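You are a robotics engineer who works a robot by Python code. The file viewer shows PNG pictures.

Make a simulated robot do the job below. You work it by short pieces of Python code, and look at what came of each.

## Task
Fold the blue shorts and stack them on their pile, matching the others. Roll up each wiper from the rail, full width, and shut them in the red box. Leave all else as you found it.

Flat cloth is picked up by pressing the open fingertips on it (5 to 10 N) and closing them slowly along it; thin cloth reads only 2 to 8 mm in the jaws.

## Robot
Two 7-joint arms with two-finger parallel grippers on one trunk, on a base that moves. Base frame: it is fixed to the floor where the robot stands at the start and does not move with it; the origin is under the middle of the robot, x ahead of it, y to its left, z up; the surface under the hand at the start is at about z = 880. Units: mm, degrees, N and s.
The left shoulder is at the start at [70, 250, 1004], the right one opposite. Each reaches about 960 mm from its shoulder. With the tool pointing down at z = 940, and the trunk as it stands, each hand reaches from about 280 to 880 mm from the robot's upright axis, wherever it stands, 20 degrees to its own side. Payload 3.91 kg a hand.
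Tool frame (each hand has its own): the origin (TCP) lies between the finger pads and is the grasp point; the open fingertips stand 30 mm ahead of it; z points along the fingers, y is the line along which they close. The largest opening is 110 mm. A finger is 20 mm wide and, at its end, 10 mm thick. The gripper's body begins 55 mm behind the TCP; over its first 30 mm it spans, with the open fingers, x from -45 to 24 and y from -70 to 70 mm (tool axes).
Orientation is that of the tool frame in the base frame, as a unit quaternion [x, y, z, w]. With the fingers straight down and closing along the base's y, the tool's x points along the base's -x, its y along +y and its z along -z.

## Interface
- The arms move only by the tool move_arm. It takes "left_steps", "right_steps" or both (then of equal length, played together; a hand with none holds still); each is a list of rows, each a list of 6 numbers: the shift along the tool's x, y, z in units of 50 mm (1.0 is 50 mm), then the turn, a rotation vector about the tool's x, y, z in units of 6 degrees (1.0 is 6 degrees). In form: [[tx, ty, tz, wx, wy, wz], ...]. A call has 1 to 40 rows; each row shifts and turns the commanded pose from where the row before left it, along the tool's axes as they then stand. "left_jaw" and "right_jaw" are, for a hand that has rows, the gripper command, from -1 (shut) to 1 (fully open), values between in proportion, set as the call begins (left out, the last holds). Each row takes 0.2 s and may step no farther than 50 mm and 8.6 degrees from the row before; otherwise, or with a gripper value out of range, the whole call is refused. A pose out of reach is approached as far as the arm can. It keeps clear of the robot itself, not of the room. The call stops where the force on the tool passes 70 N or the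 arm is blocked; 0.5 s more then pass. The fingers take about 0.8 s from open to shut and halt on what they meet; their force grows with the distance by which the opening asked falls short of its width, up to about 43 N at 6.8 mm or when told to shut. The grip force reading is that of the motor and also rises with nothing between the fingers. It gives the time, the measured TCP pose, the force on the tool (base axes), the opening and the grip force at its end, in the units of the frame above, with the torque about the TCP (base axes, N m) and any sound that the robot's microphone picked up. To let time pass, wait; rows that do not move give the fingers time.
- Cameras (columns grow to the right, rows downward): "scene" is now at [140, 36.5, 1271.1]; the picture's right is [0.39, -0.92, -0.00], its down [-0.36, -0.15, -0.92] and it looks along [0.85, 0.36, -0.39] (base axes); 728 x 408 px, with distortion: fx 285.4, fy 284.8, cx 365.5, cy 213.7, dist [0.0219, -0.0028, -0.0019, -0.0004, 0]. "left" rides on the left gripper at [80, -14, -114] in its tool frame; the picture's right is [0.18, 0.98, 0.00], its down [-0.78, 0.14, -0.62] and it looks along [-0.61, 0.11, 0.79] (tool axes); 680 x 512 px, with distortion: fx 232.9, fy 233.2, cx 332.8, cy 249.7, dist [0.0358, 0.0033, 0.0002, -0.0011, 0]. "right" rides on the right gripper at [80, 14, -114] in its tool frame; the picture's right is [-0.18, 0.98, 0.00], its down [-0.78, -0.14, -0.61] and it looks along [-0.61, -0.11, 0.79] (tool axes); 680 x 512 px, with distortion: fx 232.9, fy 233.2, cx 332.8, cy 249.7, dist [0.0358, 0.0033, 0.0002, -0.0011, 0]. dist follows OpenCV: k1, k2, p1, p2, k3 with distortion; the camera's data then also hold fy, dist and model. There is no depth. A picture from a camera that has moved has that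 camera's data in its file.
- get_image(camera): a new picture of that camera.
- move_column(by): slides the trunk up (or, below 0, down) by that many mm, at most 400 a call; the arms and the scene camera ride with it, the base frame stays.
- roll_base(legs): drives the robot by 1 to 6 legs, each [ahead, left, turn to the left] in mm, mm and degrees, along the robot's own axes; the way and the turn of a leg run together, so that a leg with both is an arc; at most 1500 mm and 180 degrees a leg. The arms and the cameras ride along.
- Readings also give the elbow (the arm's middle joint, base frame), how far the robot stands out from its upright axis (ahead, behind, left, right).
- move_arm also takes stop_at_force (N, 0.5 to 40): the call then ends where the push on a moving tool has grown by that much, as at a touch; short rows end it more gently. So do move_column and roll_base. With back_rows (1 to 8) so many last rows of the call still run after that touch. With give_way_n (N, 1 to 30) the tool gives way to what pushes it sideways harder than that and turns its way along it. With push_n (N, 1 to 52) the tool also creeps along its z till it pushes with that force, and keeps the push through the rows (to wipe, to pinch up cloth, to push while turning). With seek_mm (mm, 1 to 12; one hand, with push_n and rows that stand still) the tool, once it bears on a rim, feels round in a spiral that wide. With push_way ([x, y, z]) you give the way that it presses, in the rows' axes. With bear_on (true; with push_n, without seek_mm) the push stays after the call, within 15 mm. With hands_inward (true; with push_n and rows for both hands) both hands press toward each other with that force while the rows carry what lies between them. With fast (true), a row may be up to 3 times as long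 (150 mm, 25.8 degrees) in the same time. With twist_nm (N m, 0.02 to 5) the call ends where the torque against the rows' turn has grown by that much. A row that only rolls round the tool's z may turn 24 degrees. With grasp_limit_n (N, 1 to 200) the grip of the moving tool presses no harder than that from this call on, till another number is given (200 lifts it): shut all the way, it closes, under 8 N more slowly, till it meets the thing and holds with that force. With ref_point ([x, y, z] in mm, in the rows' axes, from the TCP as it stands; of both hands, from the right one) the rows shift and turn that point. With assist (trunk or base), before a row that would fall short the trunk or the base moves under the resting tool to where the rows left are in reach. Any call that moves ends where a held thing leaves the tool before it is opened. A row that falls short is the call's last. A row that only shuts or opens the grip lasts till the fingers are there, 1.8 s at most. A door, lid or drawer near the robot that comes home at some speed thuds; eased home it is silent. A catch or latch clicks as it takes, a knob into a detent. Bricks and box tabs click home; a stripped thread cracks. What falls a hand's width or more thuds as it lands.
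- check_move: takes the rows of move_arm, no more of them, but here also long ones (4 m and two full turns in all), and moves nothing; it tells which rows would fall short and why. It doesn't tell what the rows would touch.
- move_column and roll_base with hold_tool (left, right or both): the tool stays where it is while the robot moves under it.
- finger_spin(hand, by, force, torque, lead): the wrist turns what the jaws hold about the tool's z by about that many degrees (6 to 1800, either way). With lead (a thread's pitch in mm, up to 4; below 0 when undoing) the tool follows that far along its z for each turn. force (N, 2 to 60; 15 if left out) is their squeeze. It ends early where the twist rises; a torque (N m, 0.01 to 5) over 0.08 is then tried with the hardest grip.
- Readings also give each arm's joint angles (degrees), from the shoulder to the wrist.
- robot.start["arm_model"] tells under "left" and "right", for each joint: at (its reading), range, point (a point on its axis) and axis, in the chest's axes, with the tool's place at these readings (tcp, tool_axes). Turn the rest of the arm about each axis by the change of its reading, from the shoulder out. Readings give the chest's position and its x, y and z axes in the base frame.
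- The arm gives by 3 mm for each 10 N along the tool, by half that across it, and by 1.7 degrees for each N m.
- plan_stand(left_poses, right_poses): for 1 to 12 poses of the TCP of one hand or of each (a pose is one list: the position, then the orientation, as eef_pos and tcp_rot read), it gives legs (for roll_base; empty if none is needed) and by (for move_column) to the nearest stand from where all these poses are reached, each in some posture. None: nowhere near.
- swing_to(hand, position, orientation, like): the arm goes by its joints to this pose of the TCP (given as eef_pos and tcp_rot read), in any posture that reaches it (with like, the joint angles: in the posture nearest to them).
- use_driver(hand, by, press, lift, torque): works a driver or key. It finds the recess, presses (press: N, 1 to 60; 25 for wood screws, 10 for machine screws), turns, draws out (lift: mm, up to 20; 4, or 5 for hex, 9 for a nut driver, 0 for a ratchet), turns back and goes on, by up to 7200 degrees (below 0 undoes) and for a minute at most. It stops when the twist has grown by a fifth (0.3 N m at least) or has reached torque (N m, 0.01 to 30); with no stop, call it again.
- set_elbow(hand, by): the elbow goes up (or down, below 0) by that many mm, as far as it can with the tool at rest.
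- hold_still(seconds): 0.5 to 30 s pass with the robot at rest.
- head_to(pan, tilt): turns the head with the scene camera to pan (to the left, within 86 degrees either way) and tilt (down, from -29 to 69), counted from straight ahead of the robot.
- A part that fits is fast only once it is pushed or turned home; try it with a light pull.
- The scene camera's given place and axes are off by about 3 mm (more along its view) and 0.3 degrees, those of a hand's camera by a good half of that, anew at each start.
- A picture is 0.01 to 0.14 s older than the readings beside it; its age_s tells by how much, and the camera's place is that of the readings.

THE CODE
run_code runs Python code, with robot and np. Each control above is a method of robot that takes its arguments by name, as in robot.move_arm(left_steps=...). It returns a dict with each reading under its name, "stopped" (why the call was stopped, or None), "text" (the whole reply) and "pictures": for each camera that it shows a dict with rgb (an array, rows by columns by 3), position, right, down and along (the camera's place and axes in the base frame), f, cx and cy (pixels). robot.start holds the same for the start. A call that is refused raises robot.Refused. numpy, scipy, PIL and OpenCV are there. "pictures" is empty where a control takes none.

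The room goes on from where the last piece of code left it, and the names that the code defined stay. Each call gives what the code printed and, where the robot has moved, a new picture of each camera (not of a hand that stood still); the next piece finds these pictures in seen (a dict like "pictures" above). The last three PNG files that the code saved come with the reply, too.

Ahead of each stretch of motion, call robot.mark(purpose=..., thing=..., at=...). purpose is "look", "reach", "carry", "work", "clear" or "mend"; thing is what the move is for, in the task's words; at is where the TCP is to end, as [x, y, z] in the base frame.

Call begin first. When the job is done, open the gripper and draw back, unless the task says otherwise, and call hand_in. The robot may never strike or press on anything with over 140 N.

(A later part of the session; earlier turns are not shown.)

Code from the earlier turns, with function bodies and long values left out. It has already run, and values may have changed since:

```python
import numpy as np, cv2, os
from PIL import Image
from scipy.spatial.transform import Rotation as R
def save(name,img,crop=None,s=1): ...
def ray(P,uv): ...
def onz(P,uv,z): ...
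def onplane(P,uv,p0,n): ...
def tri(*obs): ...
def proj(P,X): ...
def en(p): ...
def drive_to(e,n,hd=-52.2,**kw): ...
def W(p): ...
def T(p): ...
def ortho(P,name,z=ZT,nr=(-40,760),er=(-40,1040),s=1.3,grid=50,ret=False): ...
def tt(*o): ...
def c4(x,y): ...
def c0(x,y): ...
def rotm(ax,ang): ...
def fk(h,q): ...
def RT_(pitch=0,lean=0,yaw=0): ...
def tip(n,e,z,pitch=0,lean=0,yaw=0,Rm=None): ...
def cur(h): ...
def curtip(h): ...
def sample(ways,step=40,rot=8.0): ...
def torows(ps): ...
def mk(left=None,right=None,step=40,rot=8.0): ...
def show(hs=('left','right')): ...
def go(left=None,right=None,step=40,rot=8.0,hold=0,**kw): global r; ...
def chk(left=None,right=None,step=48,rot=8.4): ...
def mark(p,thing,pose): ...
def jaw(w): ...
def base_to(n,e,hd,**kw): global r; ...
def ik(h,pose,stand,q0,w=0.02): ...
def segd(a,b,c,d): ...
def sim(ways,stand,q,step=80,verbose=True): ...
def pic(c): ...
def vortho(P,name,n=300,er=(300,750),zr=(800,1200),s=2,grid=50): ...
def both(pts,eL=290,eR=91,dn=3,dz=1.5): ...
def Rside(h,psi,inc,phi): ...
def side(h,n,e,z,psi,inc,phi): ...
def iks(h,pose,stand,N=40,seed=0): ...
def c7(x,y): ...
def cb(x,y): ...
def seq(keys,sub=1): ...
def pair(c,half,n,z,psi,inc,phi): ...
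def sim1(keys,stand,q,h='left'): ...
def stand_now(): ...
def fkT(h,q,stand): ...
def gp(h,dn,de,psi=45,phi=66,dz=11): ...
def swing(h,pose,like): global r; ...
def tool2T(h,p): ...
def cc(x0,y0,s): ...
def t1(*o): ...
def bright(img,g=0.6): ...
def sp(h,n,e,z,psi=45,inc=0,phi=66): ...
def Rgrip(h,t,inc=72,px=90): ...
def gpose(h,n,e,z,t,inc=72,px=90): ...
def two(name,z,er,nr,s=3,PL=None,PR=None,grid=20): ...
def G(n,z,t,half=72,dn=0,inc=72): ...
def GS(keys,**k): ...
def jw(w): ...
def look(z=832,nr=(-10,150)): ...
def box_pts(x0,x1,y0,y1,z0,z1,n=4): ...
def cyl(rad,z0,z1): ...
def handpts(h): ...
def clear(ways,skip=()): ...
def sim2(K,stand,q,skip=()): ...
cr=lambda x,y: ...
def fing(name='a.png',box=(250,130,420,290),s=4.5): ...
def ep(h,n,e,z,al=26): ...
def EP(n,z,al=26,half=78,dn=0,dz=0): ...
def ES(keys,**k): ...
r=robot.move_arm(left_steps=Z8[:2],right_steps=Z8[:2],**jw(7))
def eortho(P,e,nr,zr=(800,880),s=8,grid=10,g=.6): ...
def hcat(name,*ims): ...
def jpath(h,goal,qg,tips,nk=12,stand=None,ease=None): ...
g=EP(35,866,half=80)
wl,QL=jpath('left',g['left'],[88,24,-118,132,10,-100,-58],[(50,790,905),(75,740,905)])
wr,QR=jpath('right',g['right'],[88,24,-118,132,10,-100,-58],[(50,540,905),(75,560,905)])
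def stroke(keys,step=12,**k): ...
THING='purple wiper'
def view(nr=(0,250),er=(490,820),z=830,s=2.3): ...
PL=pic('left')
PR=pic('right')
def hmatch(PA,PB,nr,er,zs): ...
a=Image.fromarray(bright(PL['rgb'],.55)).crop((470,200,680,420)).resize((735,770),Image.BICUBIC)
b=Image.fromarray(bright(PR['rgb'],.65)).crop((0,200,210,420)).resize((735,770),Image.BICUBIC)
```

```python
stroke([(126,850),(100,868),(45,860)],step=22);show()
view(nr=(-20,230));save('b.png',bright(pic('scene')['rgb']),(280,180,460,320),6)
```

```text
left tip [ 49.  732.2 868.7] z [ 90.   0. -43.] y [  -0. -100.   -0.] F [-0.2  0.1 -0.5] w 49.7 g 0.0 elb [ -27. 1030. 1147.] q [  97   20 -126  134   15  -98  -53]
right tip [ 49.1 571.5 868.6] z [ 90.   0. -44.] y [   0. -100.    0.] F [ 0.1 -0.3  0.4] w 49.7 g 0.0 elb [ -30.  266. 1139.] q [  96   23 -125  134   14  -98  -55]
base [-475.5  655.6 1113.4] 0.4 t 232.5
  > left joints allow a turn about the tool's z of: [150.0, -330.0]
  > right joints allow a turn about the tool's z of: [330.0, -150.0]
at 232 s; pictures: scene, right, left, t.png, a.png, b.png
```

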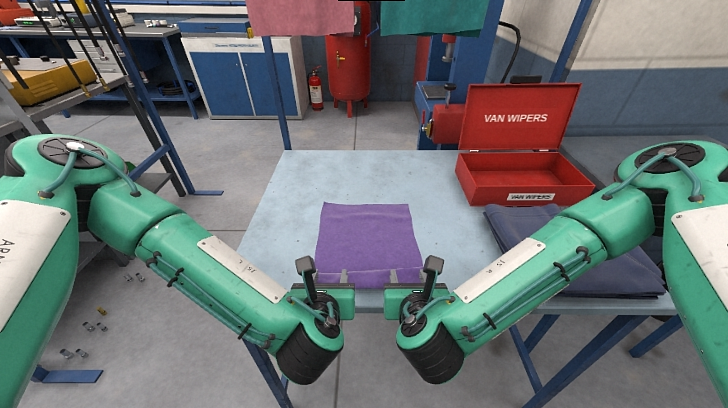

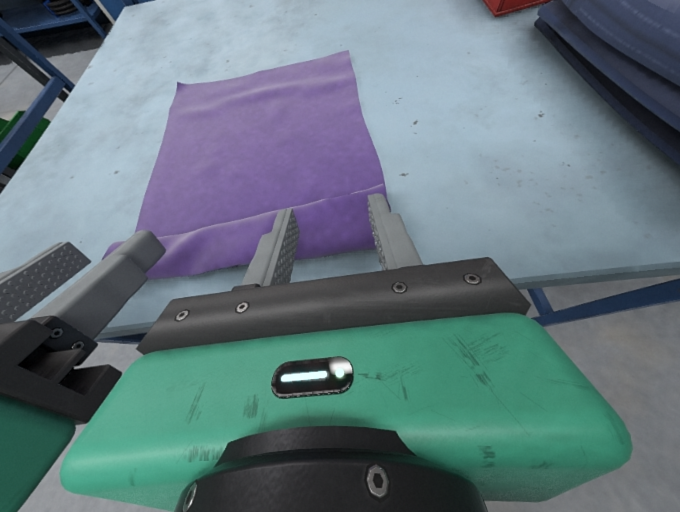

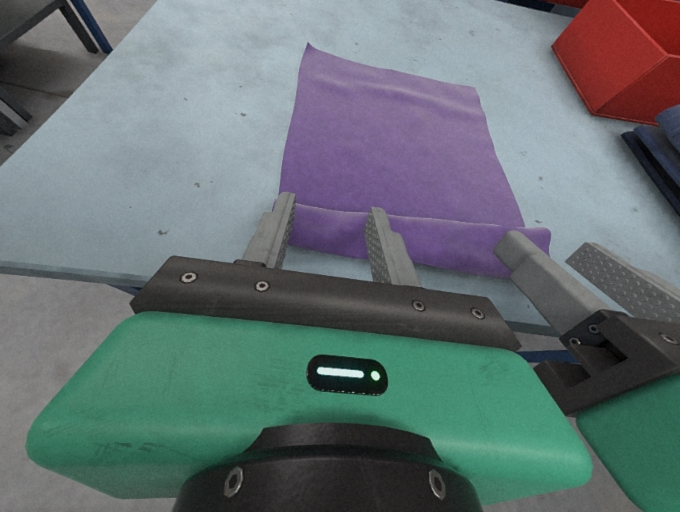

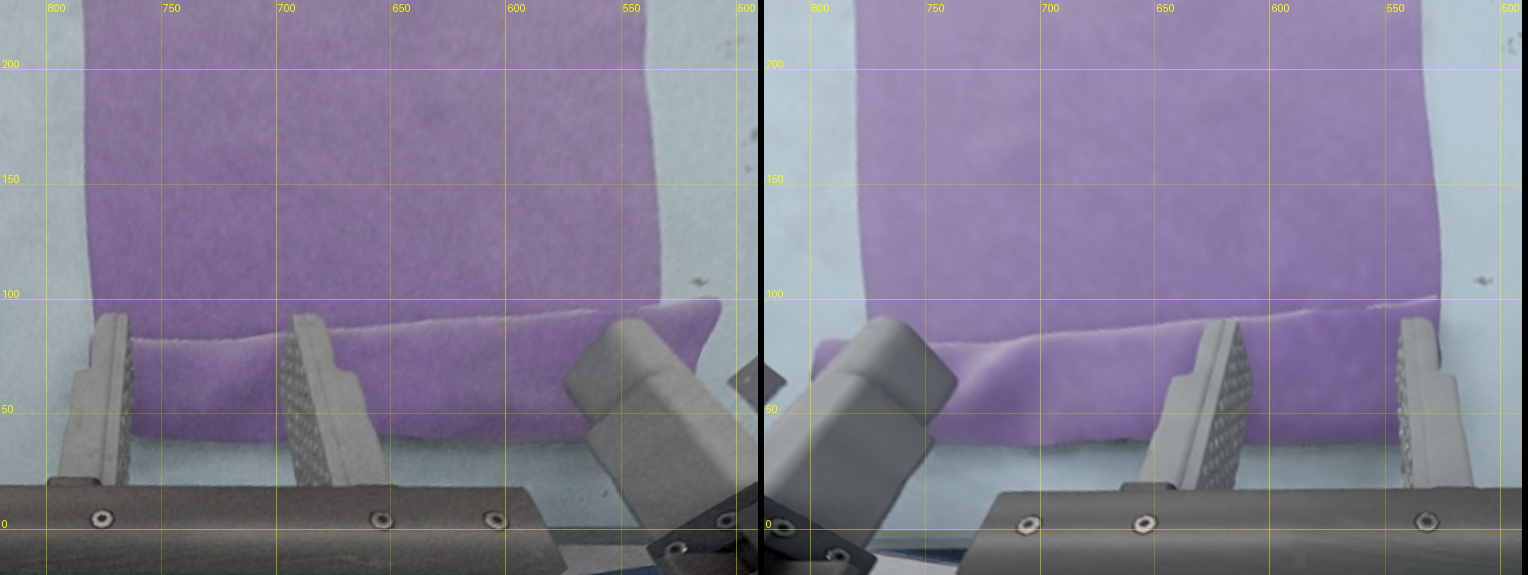

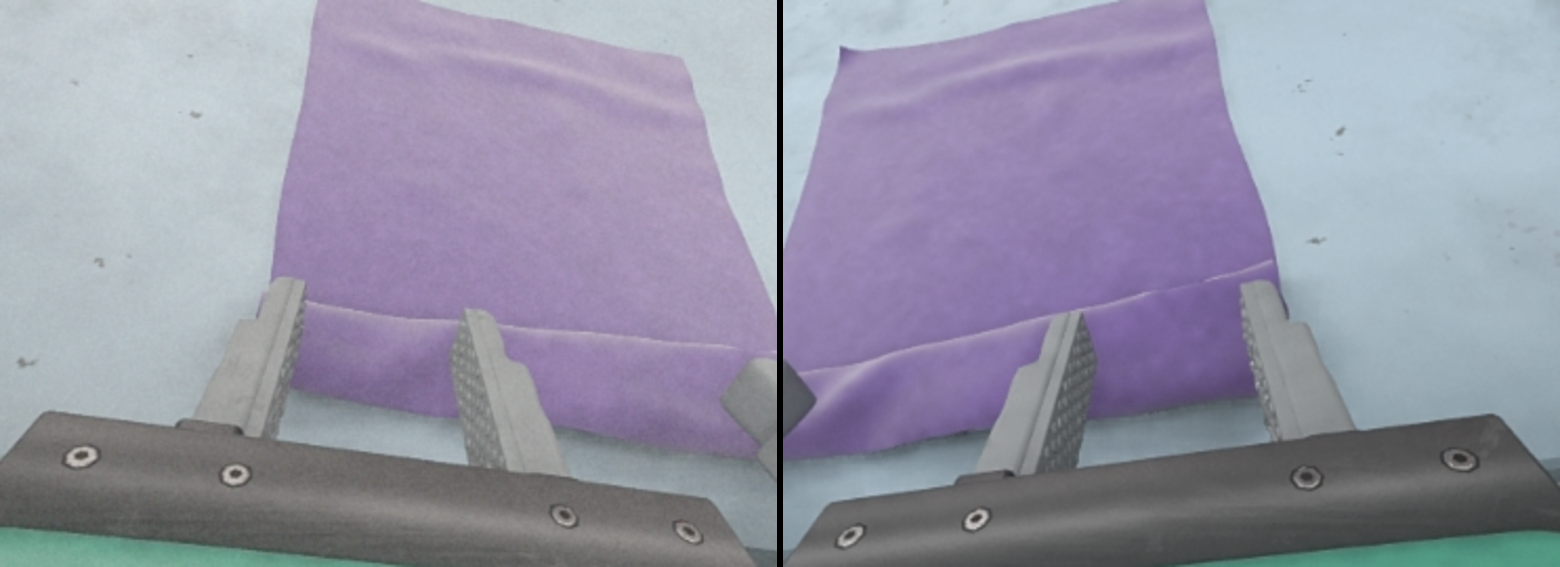

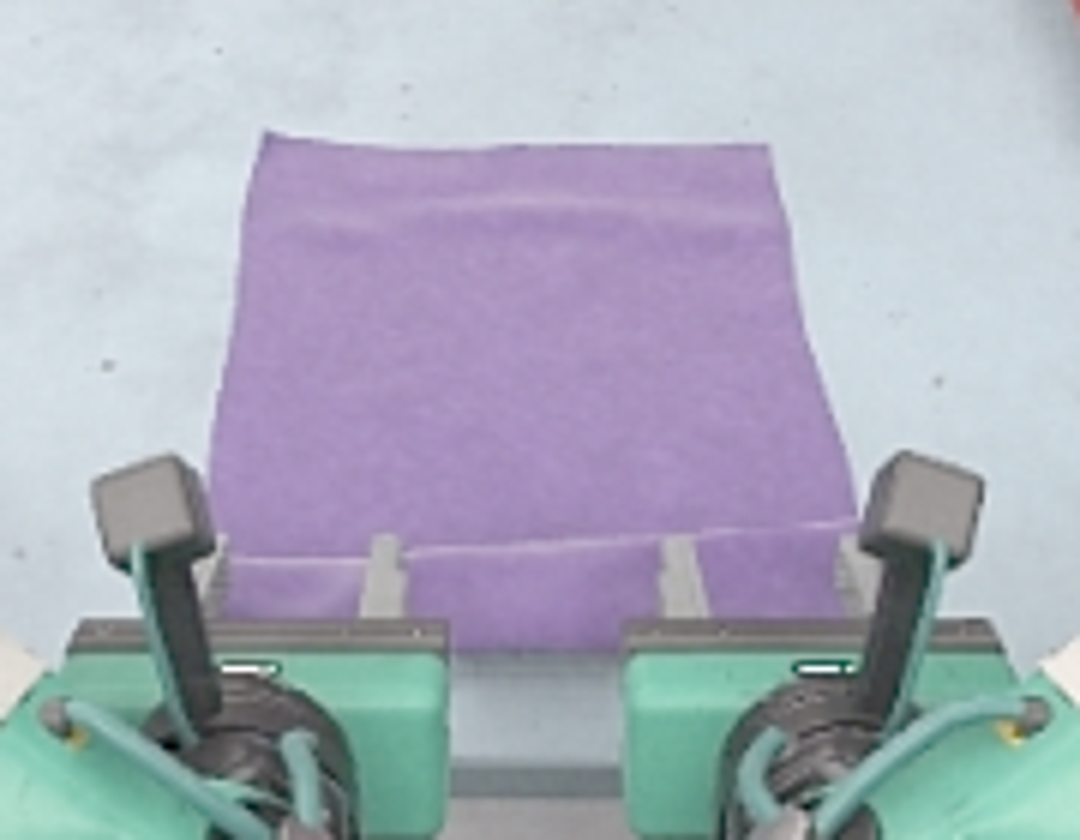

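```python
ims=[]
def snap(nr=(10,170),er=(490,820),z=832,s=2.3):
    a=ortho(pic('left'),None,z=z,er=er,nr=nr,s=s,grid=20,ret=True);b=ortho(pic('right'),None,z=z,er=er,nr=nr,s=s,grid=20,ret=True)
    im=Image.new('RGB',(a.width*2+6,a.height));im.paste(a,(0,0));im.paste(b,(a.width+6,0));ims.append(im)
def vcat(name,ims):
    im=Image.new('RGB',(max(i.width for i in ims),sum(i.height+6 for i in ims)));y=0
    for i in ims: im.paste(i,(0,y));y+=i.height+6
    im.save(name)
stroke([(46,845),(54,832)],step=9,dn=-3);snap();print(r['left_ft_force'],r['right_ft_force'])
stroke([(78,831)],step=9,dn=-3);snap();print(r['left_ft_force'],r['right_ft_force'])
stroke([(102,831)],step=9,dn=-3);snap();show()
vcat('t.png',ims);fing(box=(150,60,520,330),s=2.1)
```

```text
[0.0, 0.1, -0.2] [-0.2, -0.1, 0.3]
[-0.1, 0.2, 0.2] [-0.1, 0.2, 0.2]
left tip [103.3 732.8 840. ] z [ 90.  -0. -44.] y [   0. -100.    1.] F [-0.4  0.  -0.3] w 49.7 g 0.1 elb [ -30. 1038. 1137.] q [  95   22 -127  125   12  -89  -54]
right tip [109.4 572.4 840. ] z [ 90.   0. -44.] y [   0. -100.    0.] F [-0.1 -0.   0.3] w 49.7 g 0.1 elb [ -31.  262. 1132.] q [  95   23 -126  124   12  -88  -57]
base [-475.5  655.6 1113.1] 0.4 t 236.6
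  > left joints allow a turn about the tool's z of: [140.0, -330.0]
  > right joints allow a turn about the tool's z of: [330.0, -140.0]
at 237 s; pictures: scene, right, left, t.png, a.png
```

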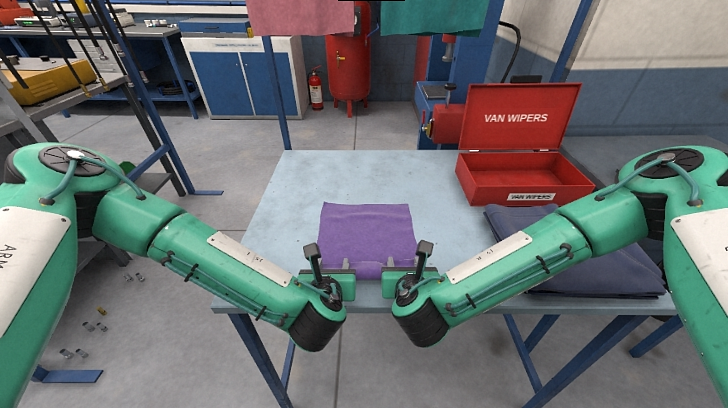

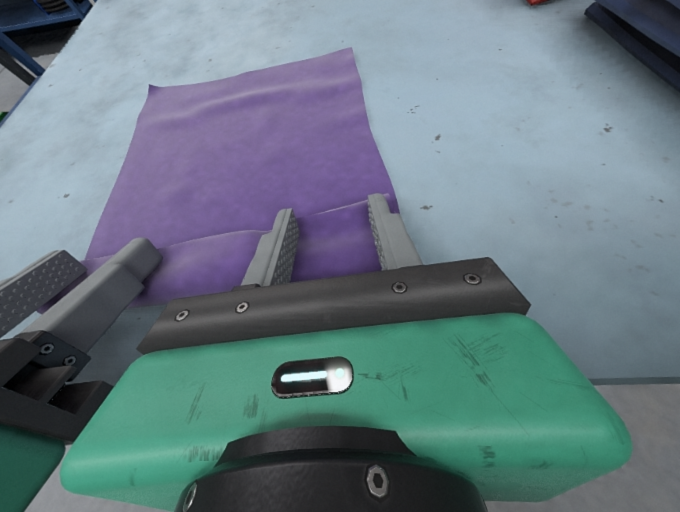

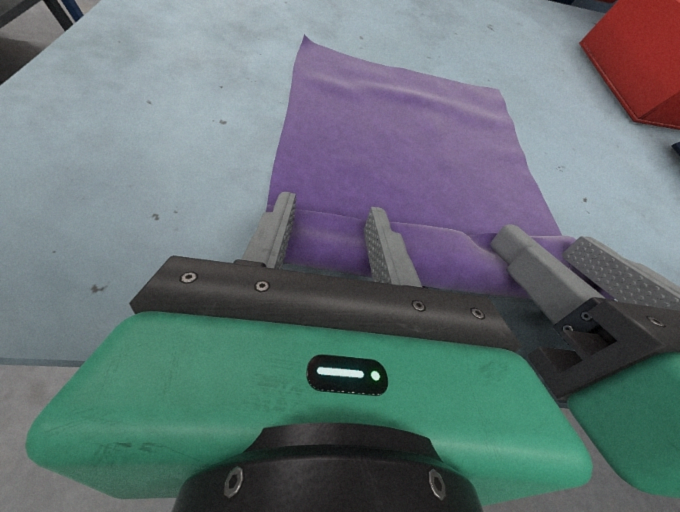

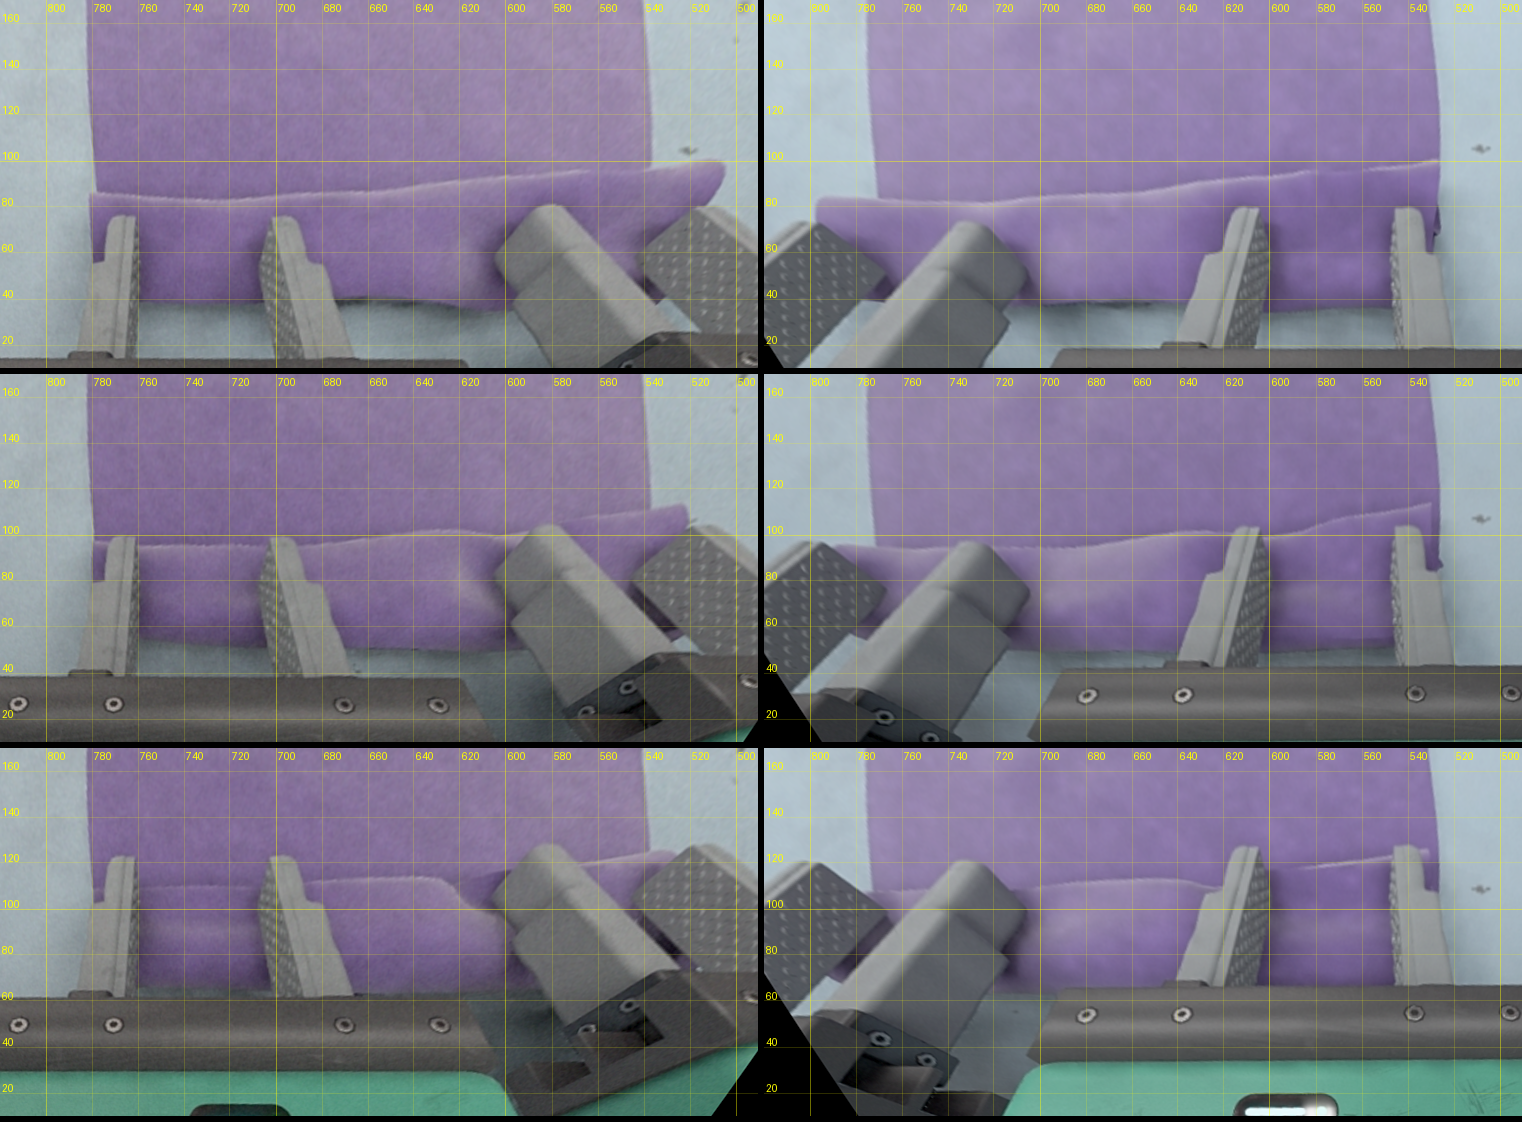

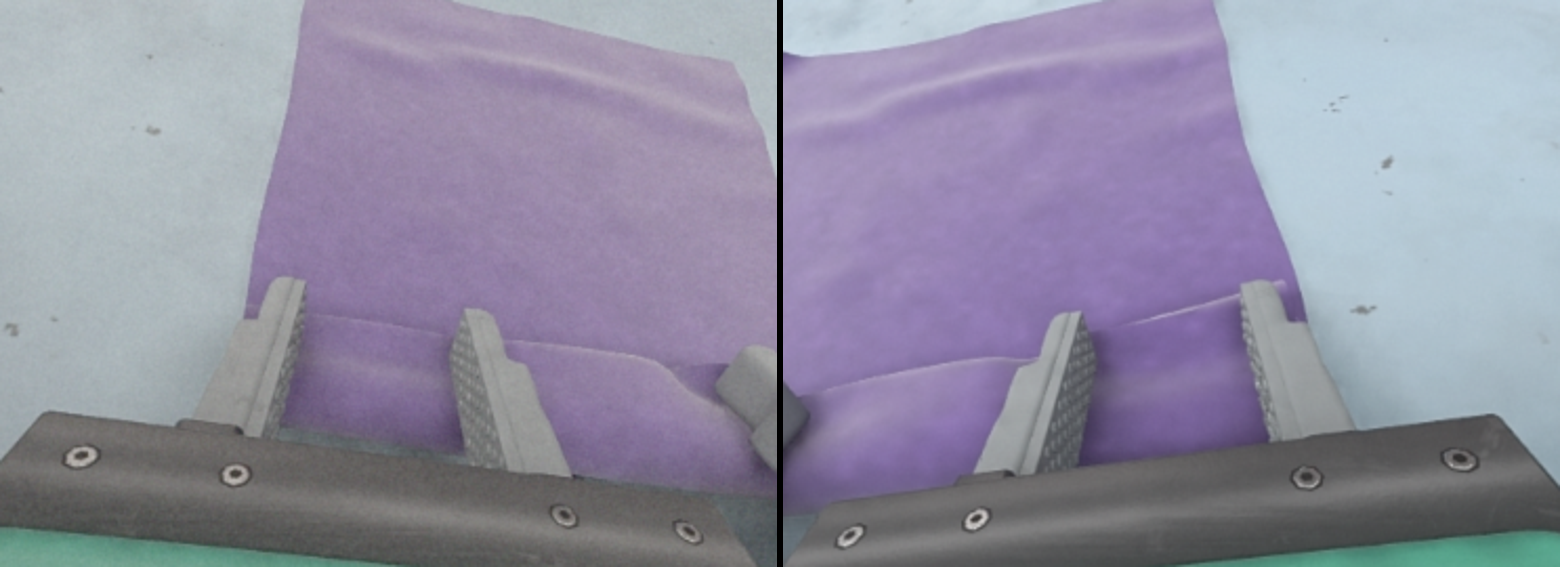

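```python
ims=[]
stroke([(124,827.5)],step=9,dn=-3);snap(nr=(50,210));print(r['left_ft_force'],r['right_ft_force'])
stroke([(144,826)],step=9,dn=-3);snap(nr=(50,210));show()
vcat('t.png',ims);fing(box=(150,60,520,330),s=2.1)
```

```text
[-0.4, 0.4, -0.6] [-0.3, 0.4, 0.6]
left tip [145.1 731.5 835.2] z [ 90.   0. -44.] y [   0. -100.   -0.] F [-0.5  0.  -0.3] w 49.7 g 0.1 elb [ -29. 1036. 1143.] q [  96   21 -128  118   13  -83  -56]
right tip [150.6 571.4 835. ] z [ 90.   0. -44.] y [   0. -100.    0.] F [-0.4  0.   0.3] w 49.7 g 0.0 elb [ -32.  260. 1134.] q [  94   24 -126  118   12  -82  -58]
base [-475.5  655.6 1116.6] 0.4 t 238.6
  > left joints allow a turn about the tool's z of: [140.0, -330.0]
  > right joints allow a turn about the tool's z of: [330.0, -130.0]
at 239 s; pictures: scene, right, left, t.png, a.png
```

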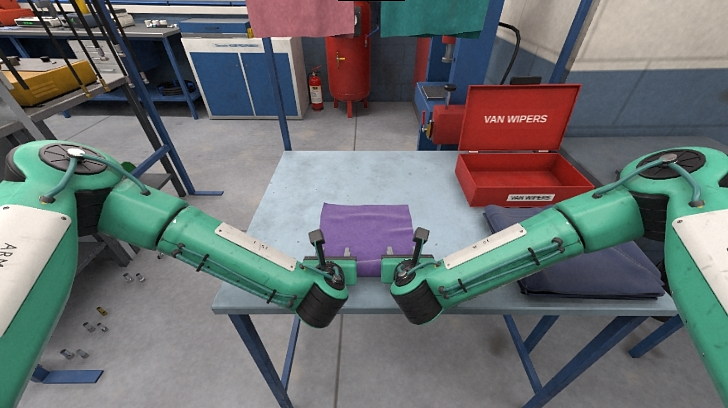

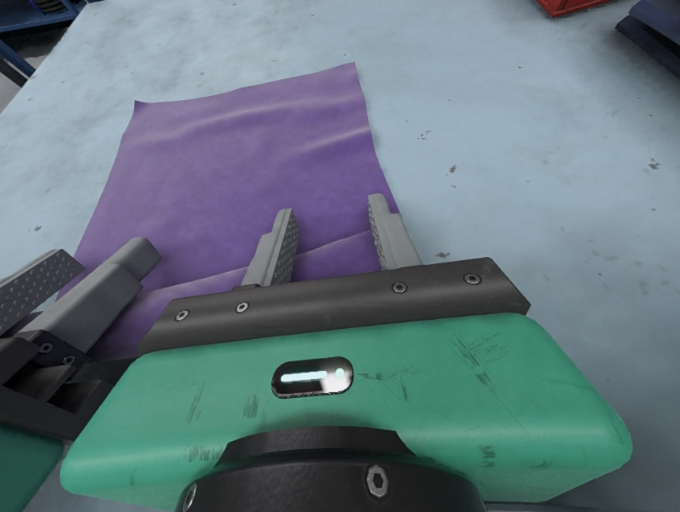

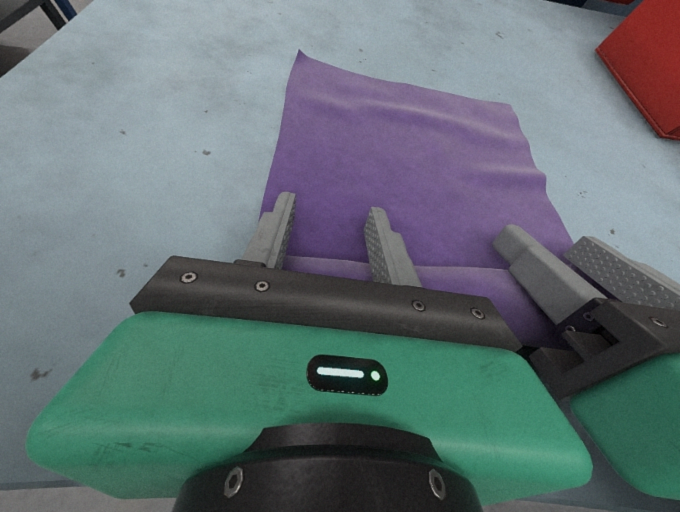

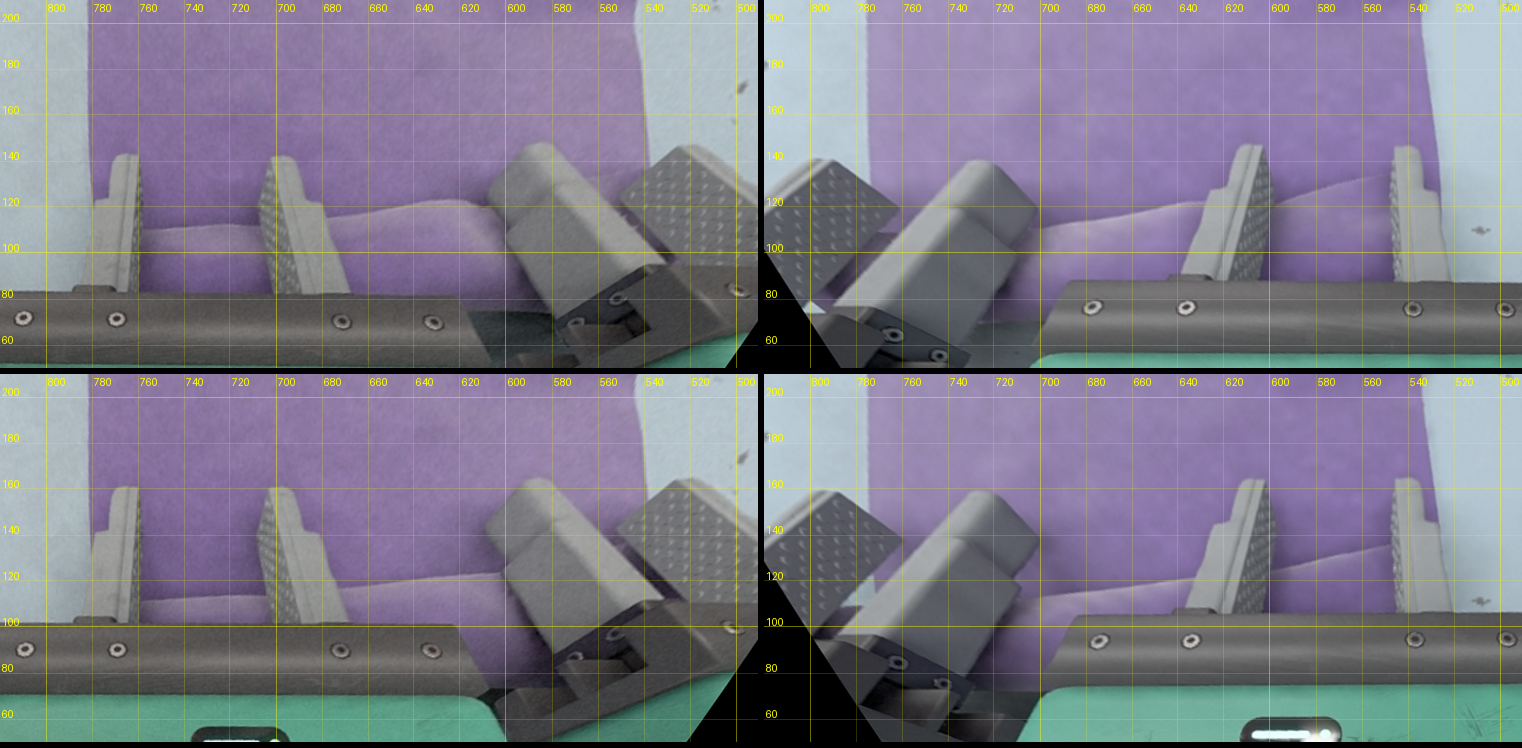

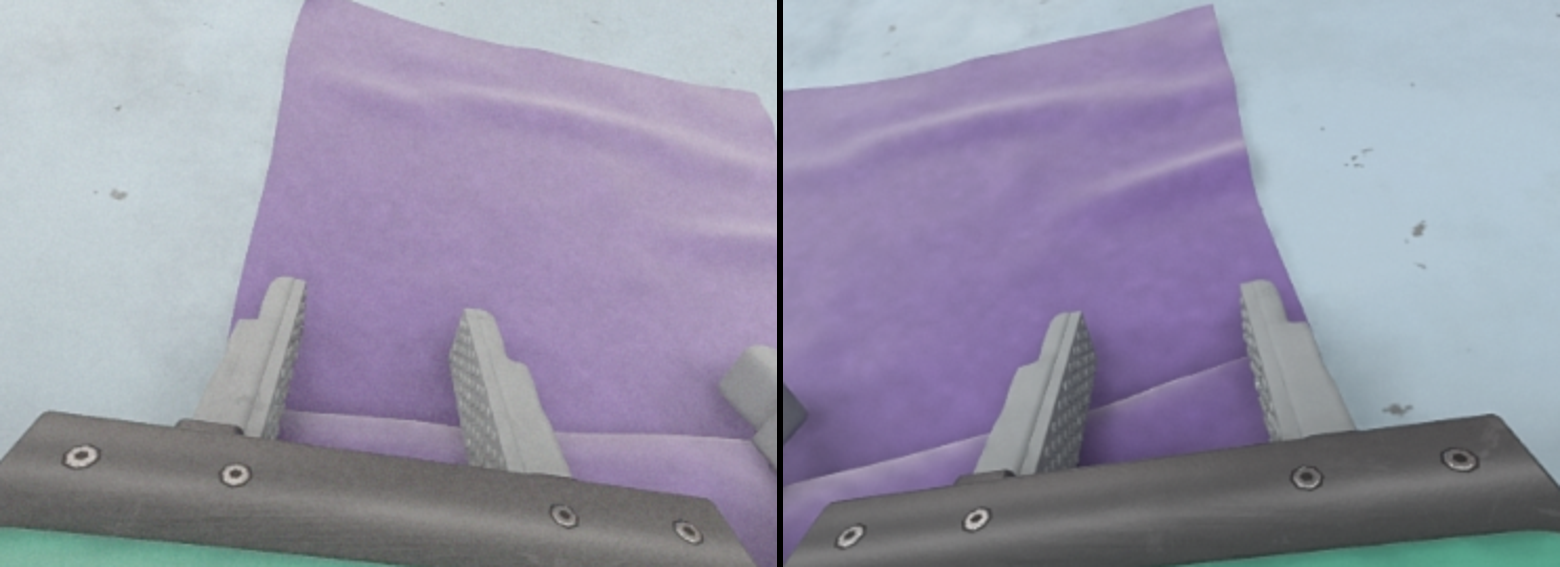

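```python
ims=[]
stroke([(138,846),(110,862),(76,856)],step=24,dn=-3);snap(nr=(30,230));show()
vcat('t.png',ims);fing(box=(150,60,520,330),s=2.1)
```

```text
left tip [ 77.6 732.4 865. ] z [ 90.  -0. -44.] y [   0. -100.    0.] F [-0.3 -0.  -0.6] w 49.7 g 0.1 elb [ -31. 1038. 1151.] q [  97   22 -126  130   15  -93  -54]
right tip [ 83.9 572.1 864.3] z [ 90.  -0. -43.] y [  -0. -100.    0.] F [-0.1 -0.2  0.3] w 49.7 g 0.0 elb [ -31.  262. 1145.] q [  96   23 -125  130   14  -93  -56]
base [-475.5  655.6 1113.8] 0.4 t 240.0
  > left joints allow a turn about the tool's z of: [140.0, -330.0]
  > right joints allow a turn about the tool's z of: [330.0, -140.0]
at 240 s; pictures: scene, right, left, t.png, a.png
```

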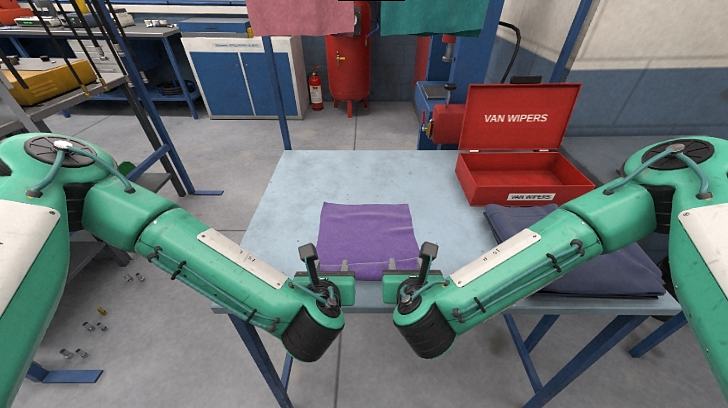

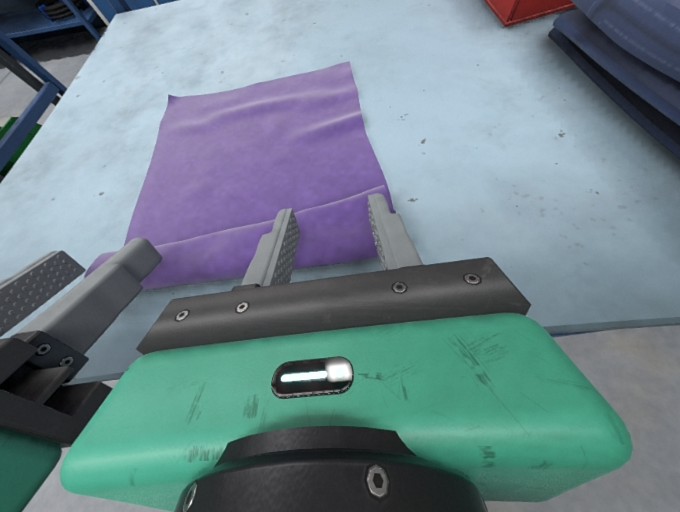

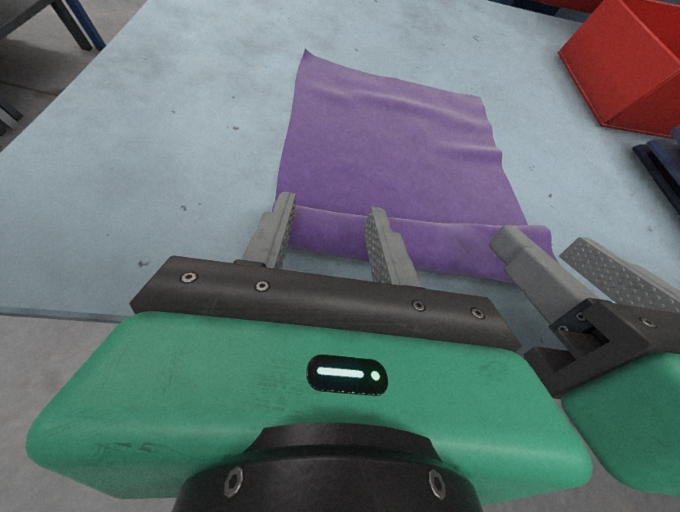

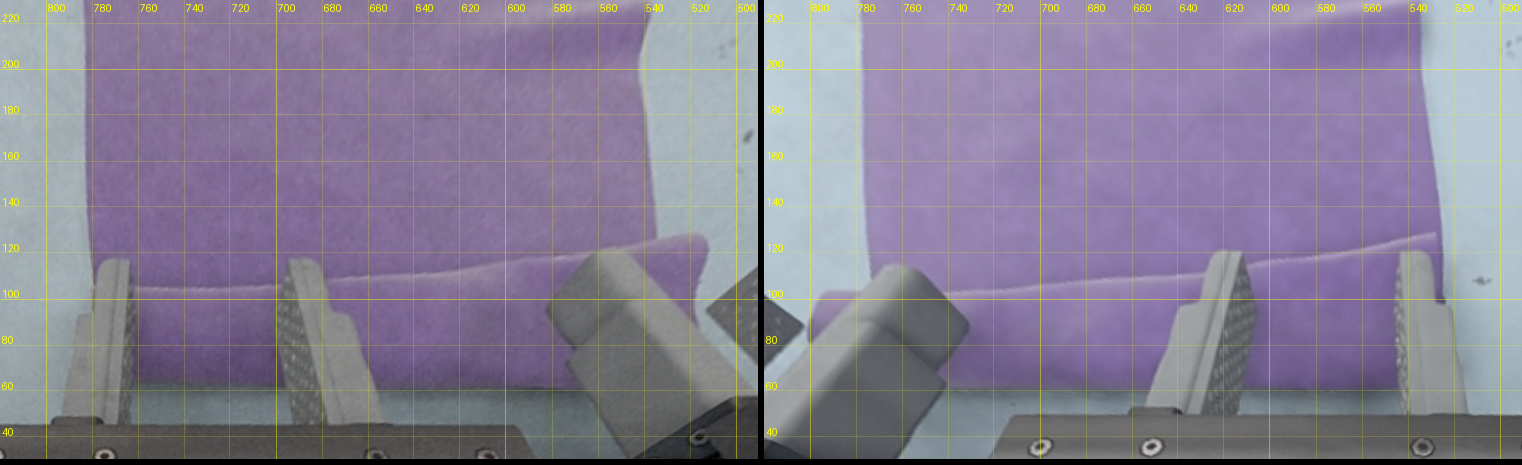

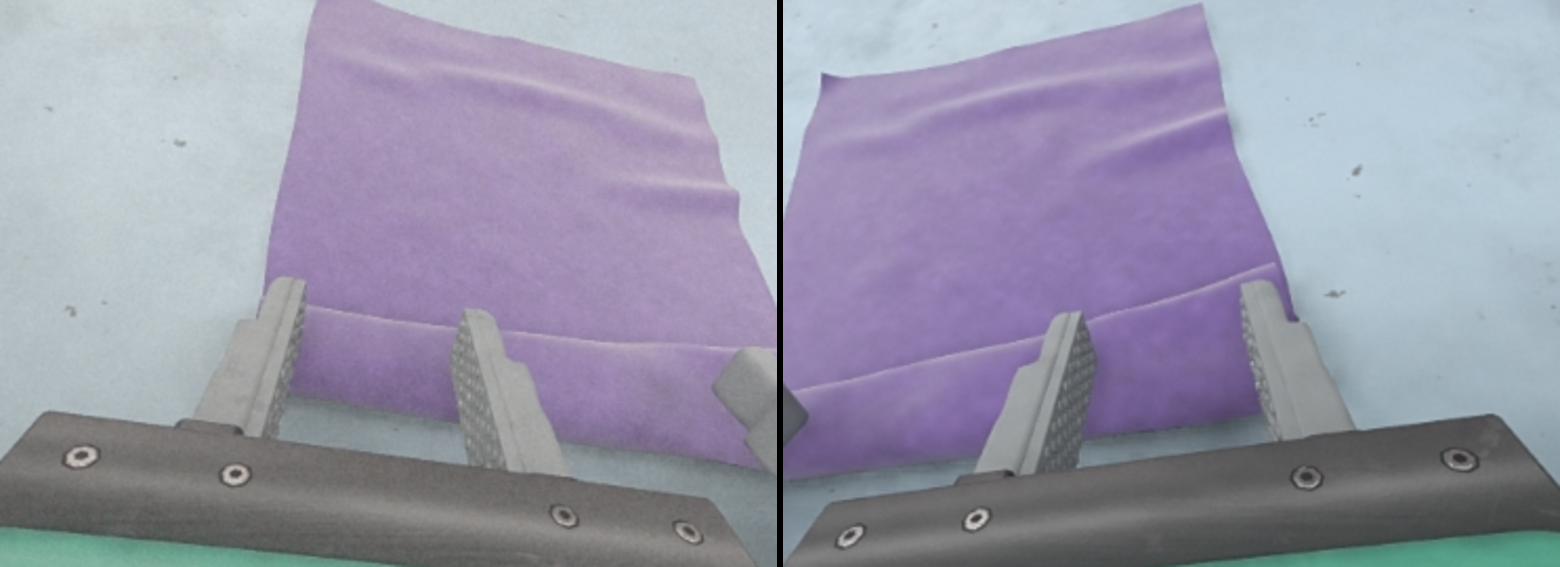

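```python
ims=[]
stroke([(66,846),(72,833),(85,831.5),(132,831.5)],step=11);snap(nr=(50,220))
stroke([(133,843),(120,856),(98,854)],step=20);snap(nr=(50,220));show()
vcat('t.png',ims)
```

```text
left tip [101.8 731.8 863.8] z [ 90.   0. -44.] y [   0. -100.   -0.] F [-0.3 -0.1 -0.4] w 49.7 g 0.0 elb [ -32. 1038. 1158.] q [  99   22 -126  126   16  -89  -55]
right tip [102.3 571.2 862.9] z [ 90.  -1. -43.] y [  -1. -100.    0.] F [-0.  -0.2  0.3] w 49.7 g 0.1 elb [ -33.  261. 1149.] q [  97   24 -126  127   14  -90  -57]
base [-475.5  655.6 1113.5] 0.4 t 243.2
  > left joints allow a turn about the tool's z of: [140.0, -330.0]
  > right joints allow a turn about the tool's z of: [330.0, -140.0]
at 243 s; pictures: scene, right, left, t.png
```

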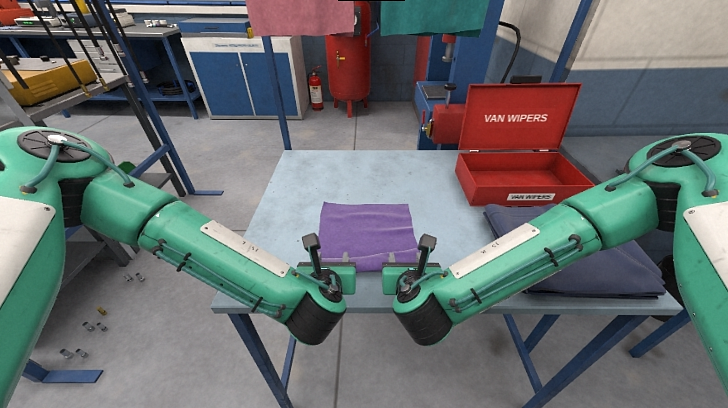

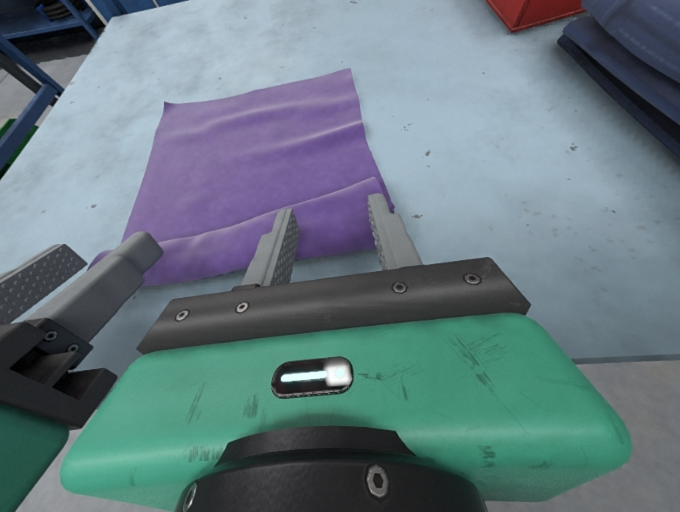

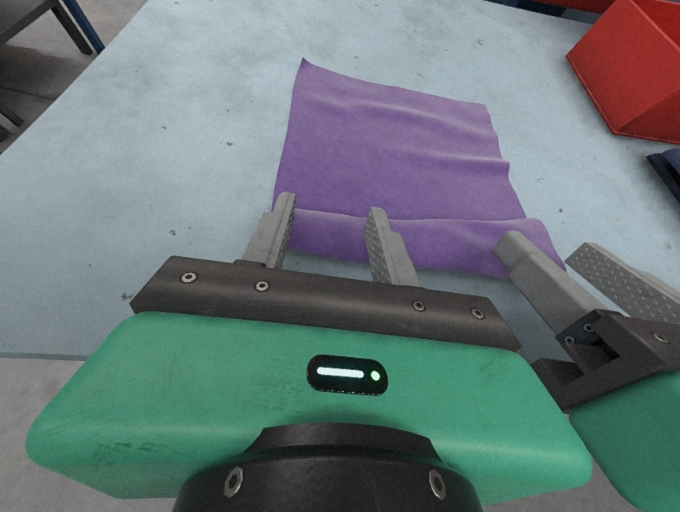

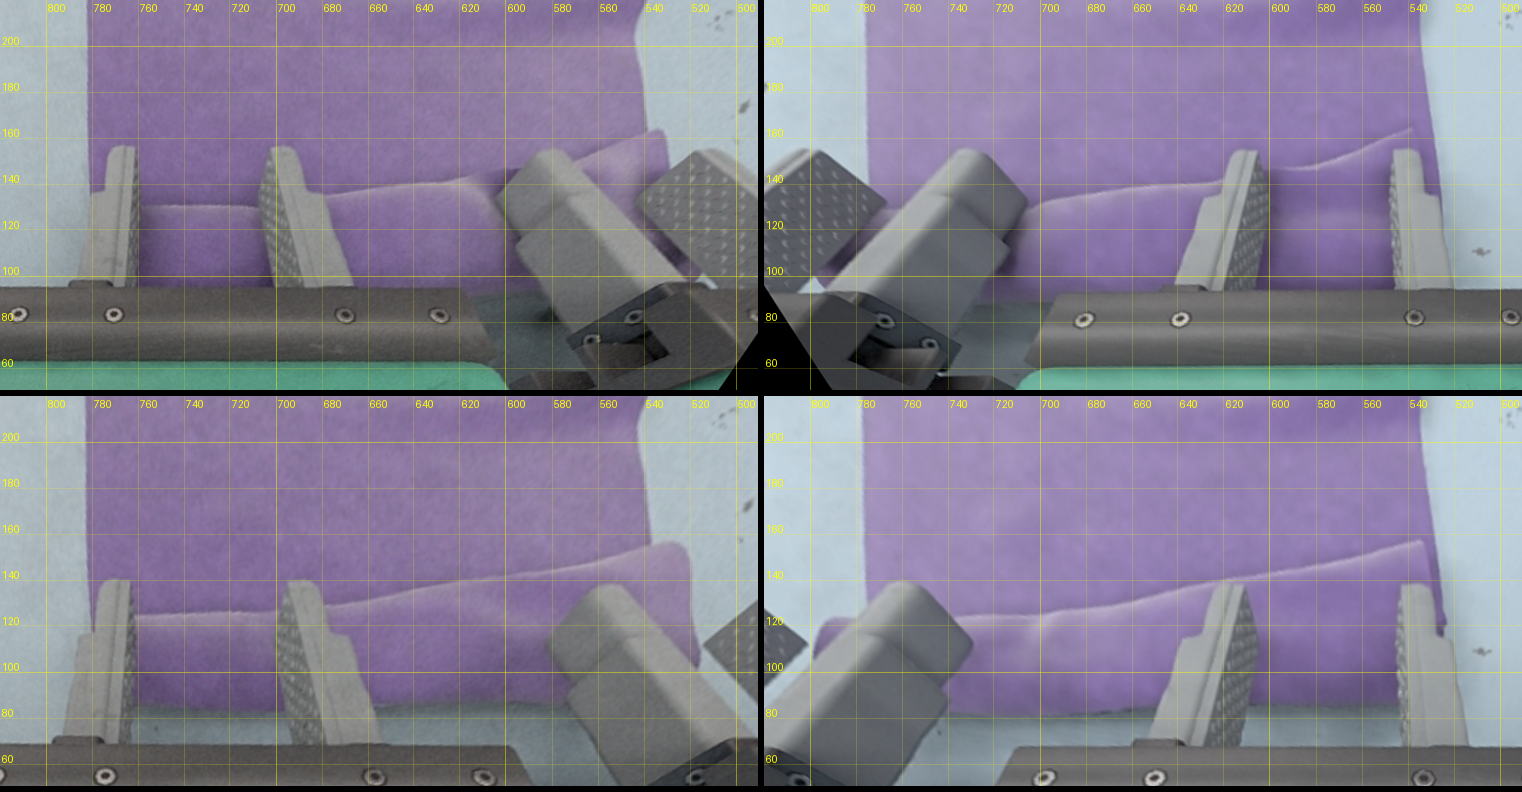

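```python
S=stand_now();q0={h:np.array(r[h+'_joint angles']) for h in('left','right')}
def vp(h,n,e,z,phi=-180,t=0):
    """upright tool; phi -180: camera ahead, -270: camera outward, -90: inward; t: fingers tipped back toward the robot"""
    return tip(n,e,z,Rm=R.from_euler('y',t,degrees=True).as_matrix()@Rside(h,0,90,phi+180))
print(np.round(vp('right',0,0,0,-270)[1],2))
w=dict(left=[cur('left'),vp('left',100,734,885,-180,-30),vp('left',96,734,865)],right=[cur('right'),vp('right',115,562,890,-225,-30),vp('right',121,560,862,-270)])
q=sim(w,S,q0);clear(w);chk(**{h:v[1:] for h,v in w.items()})
q=sim(dict(left=[w['left'][-1],vp('left',390,732,830)],right=[vp('right',121,572,862,-200),vp('right',390,572,830)]),S,q)
```

```text
[[ 0. -1.  0.]
 [-1. -0.  0.]
 [-0. -0. -1.]]
err 0.0 clear 9 ('left', array([ 100,   26, -108,   99,   98,  -75, -110]), array([ -45., 1065., 1175.])) ('right', array([ 90,  29, -95,  95,  90, -85, -23]), array([ -43.,  229., 1114.]))
{'table': (39, 'right', 0, 20), 'hands': 16}
every row is in reach
err 34.1 clear 10 ('left', array([  86,  -10, -102,    6,  101,  -78, -165]), array([ -17.,  820., 1081.])) ('right', array([  85,   -9,  -91,    6,   90,  -79, -165]), array([ -13.,  487., 1081.]))
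at 243 s; pictures: scene
```

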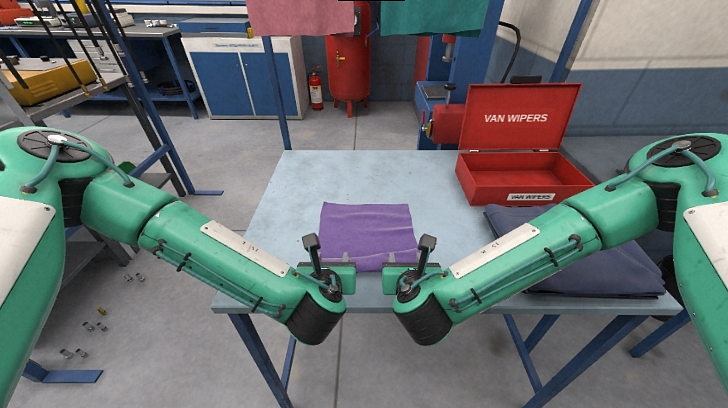

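```python
mark('mend',THING,w['right'][-1])
go(**{h:v[1:] for h,v in w.items()},right_jaw=jaw(84));show()
PL=pic('left');PR=pic('right')
hcat('t.png',ortho(PL,None,z=830,er=(490,820),nr=(30,230),s=2.3,grid=20,ret=True),ortho(PR,None,z=830,er=(490,820),nr=(30,230),s=2.3,grid=20,ret=True))
hcat('a.png',eortho(PR,531,(60,190),zr=(790,890)))
```

```text
left tip [ 95.5 733.4 864.9] z [   0.   -1. -100.] y [  -0. -100.    1.] F [-0.2 -0.7  0.4] w 49.7 g 0.1 elb [ -47. 1063. 1194.] q [ 103   26 -111  100   99  -72 -110]
right tip [121.  560.1 861.4] z [  -0.    0. -100.] y [-100.   -0.    0.] F [-0.4 -0.1  0.2] w 83.7 g 0.0 elb [ -46.  228. 1113.] q [ 90  29 -94  96  89 -85 -23]
base [-475.5  655.6 1115.2] 0.4 t 246.8
  > left joints allow a turn about the tool's z of: [60.0, -300.0]
  > right joints allow a turn about the tool's z of: [190.0, -140.0]
at 247 s; pictures: scene, right, left, t.png, a.png
```

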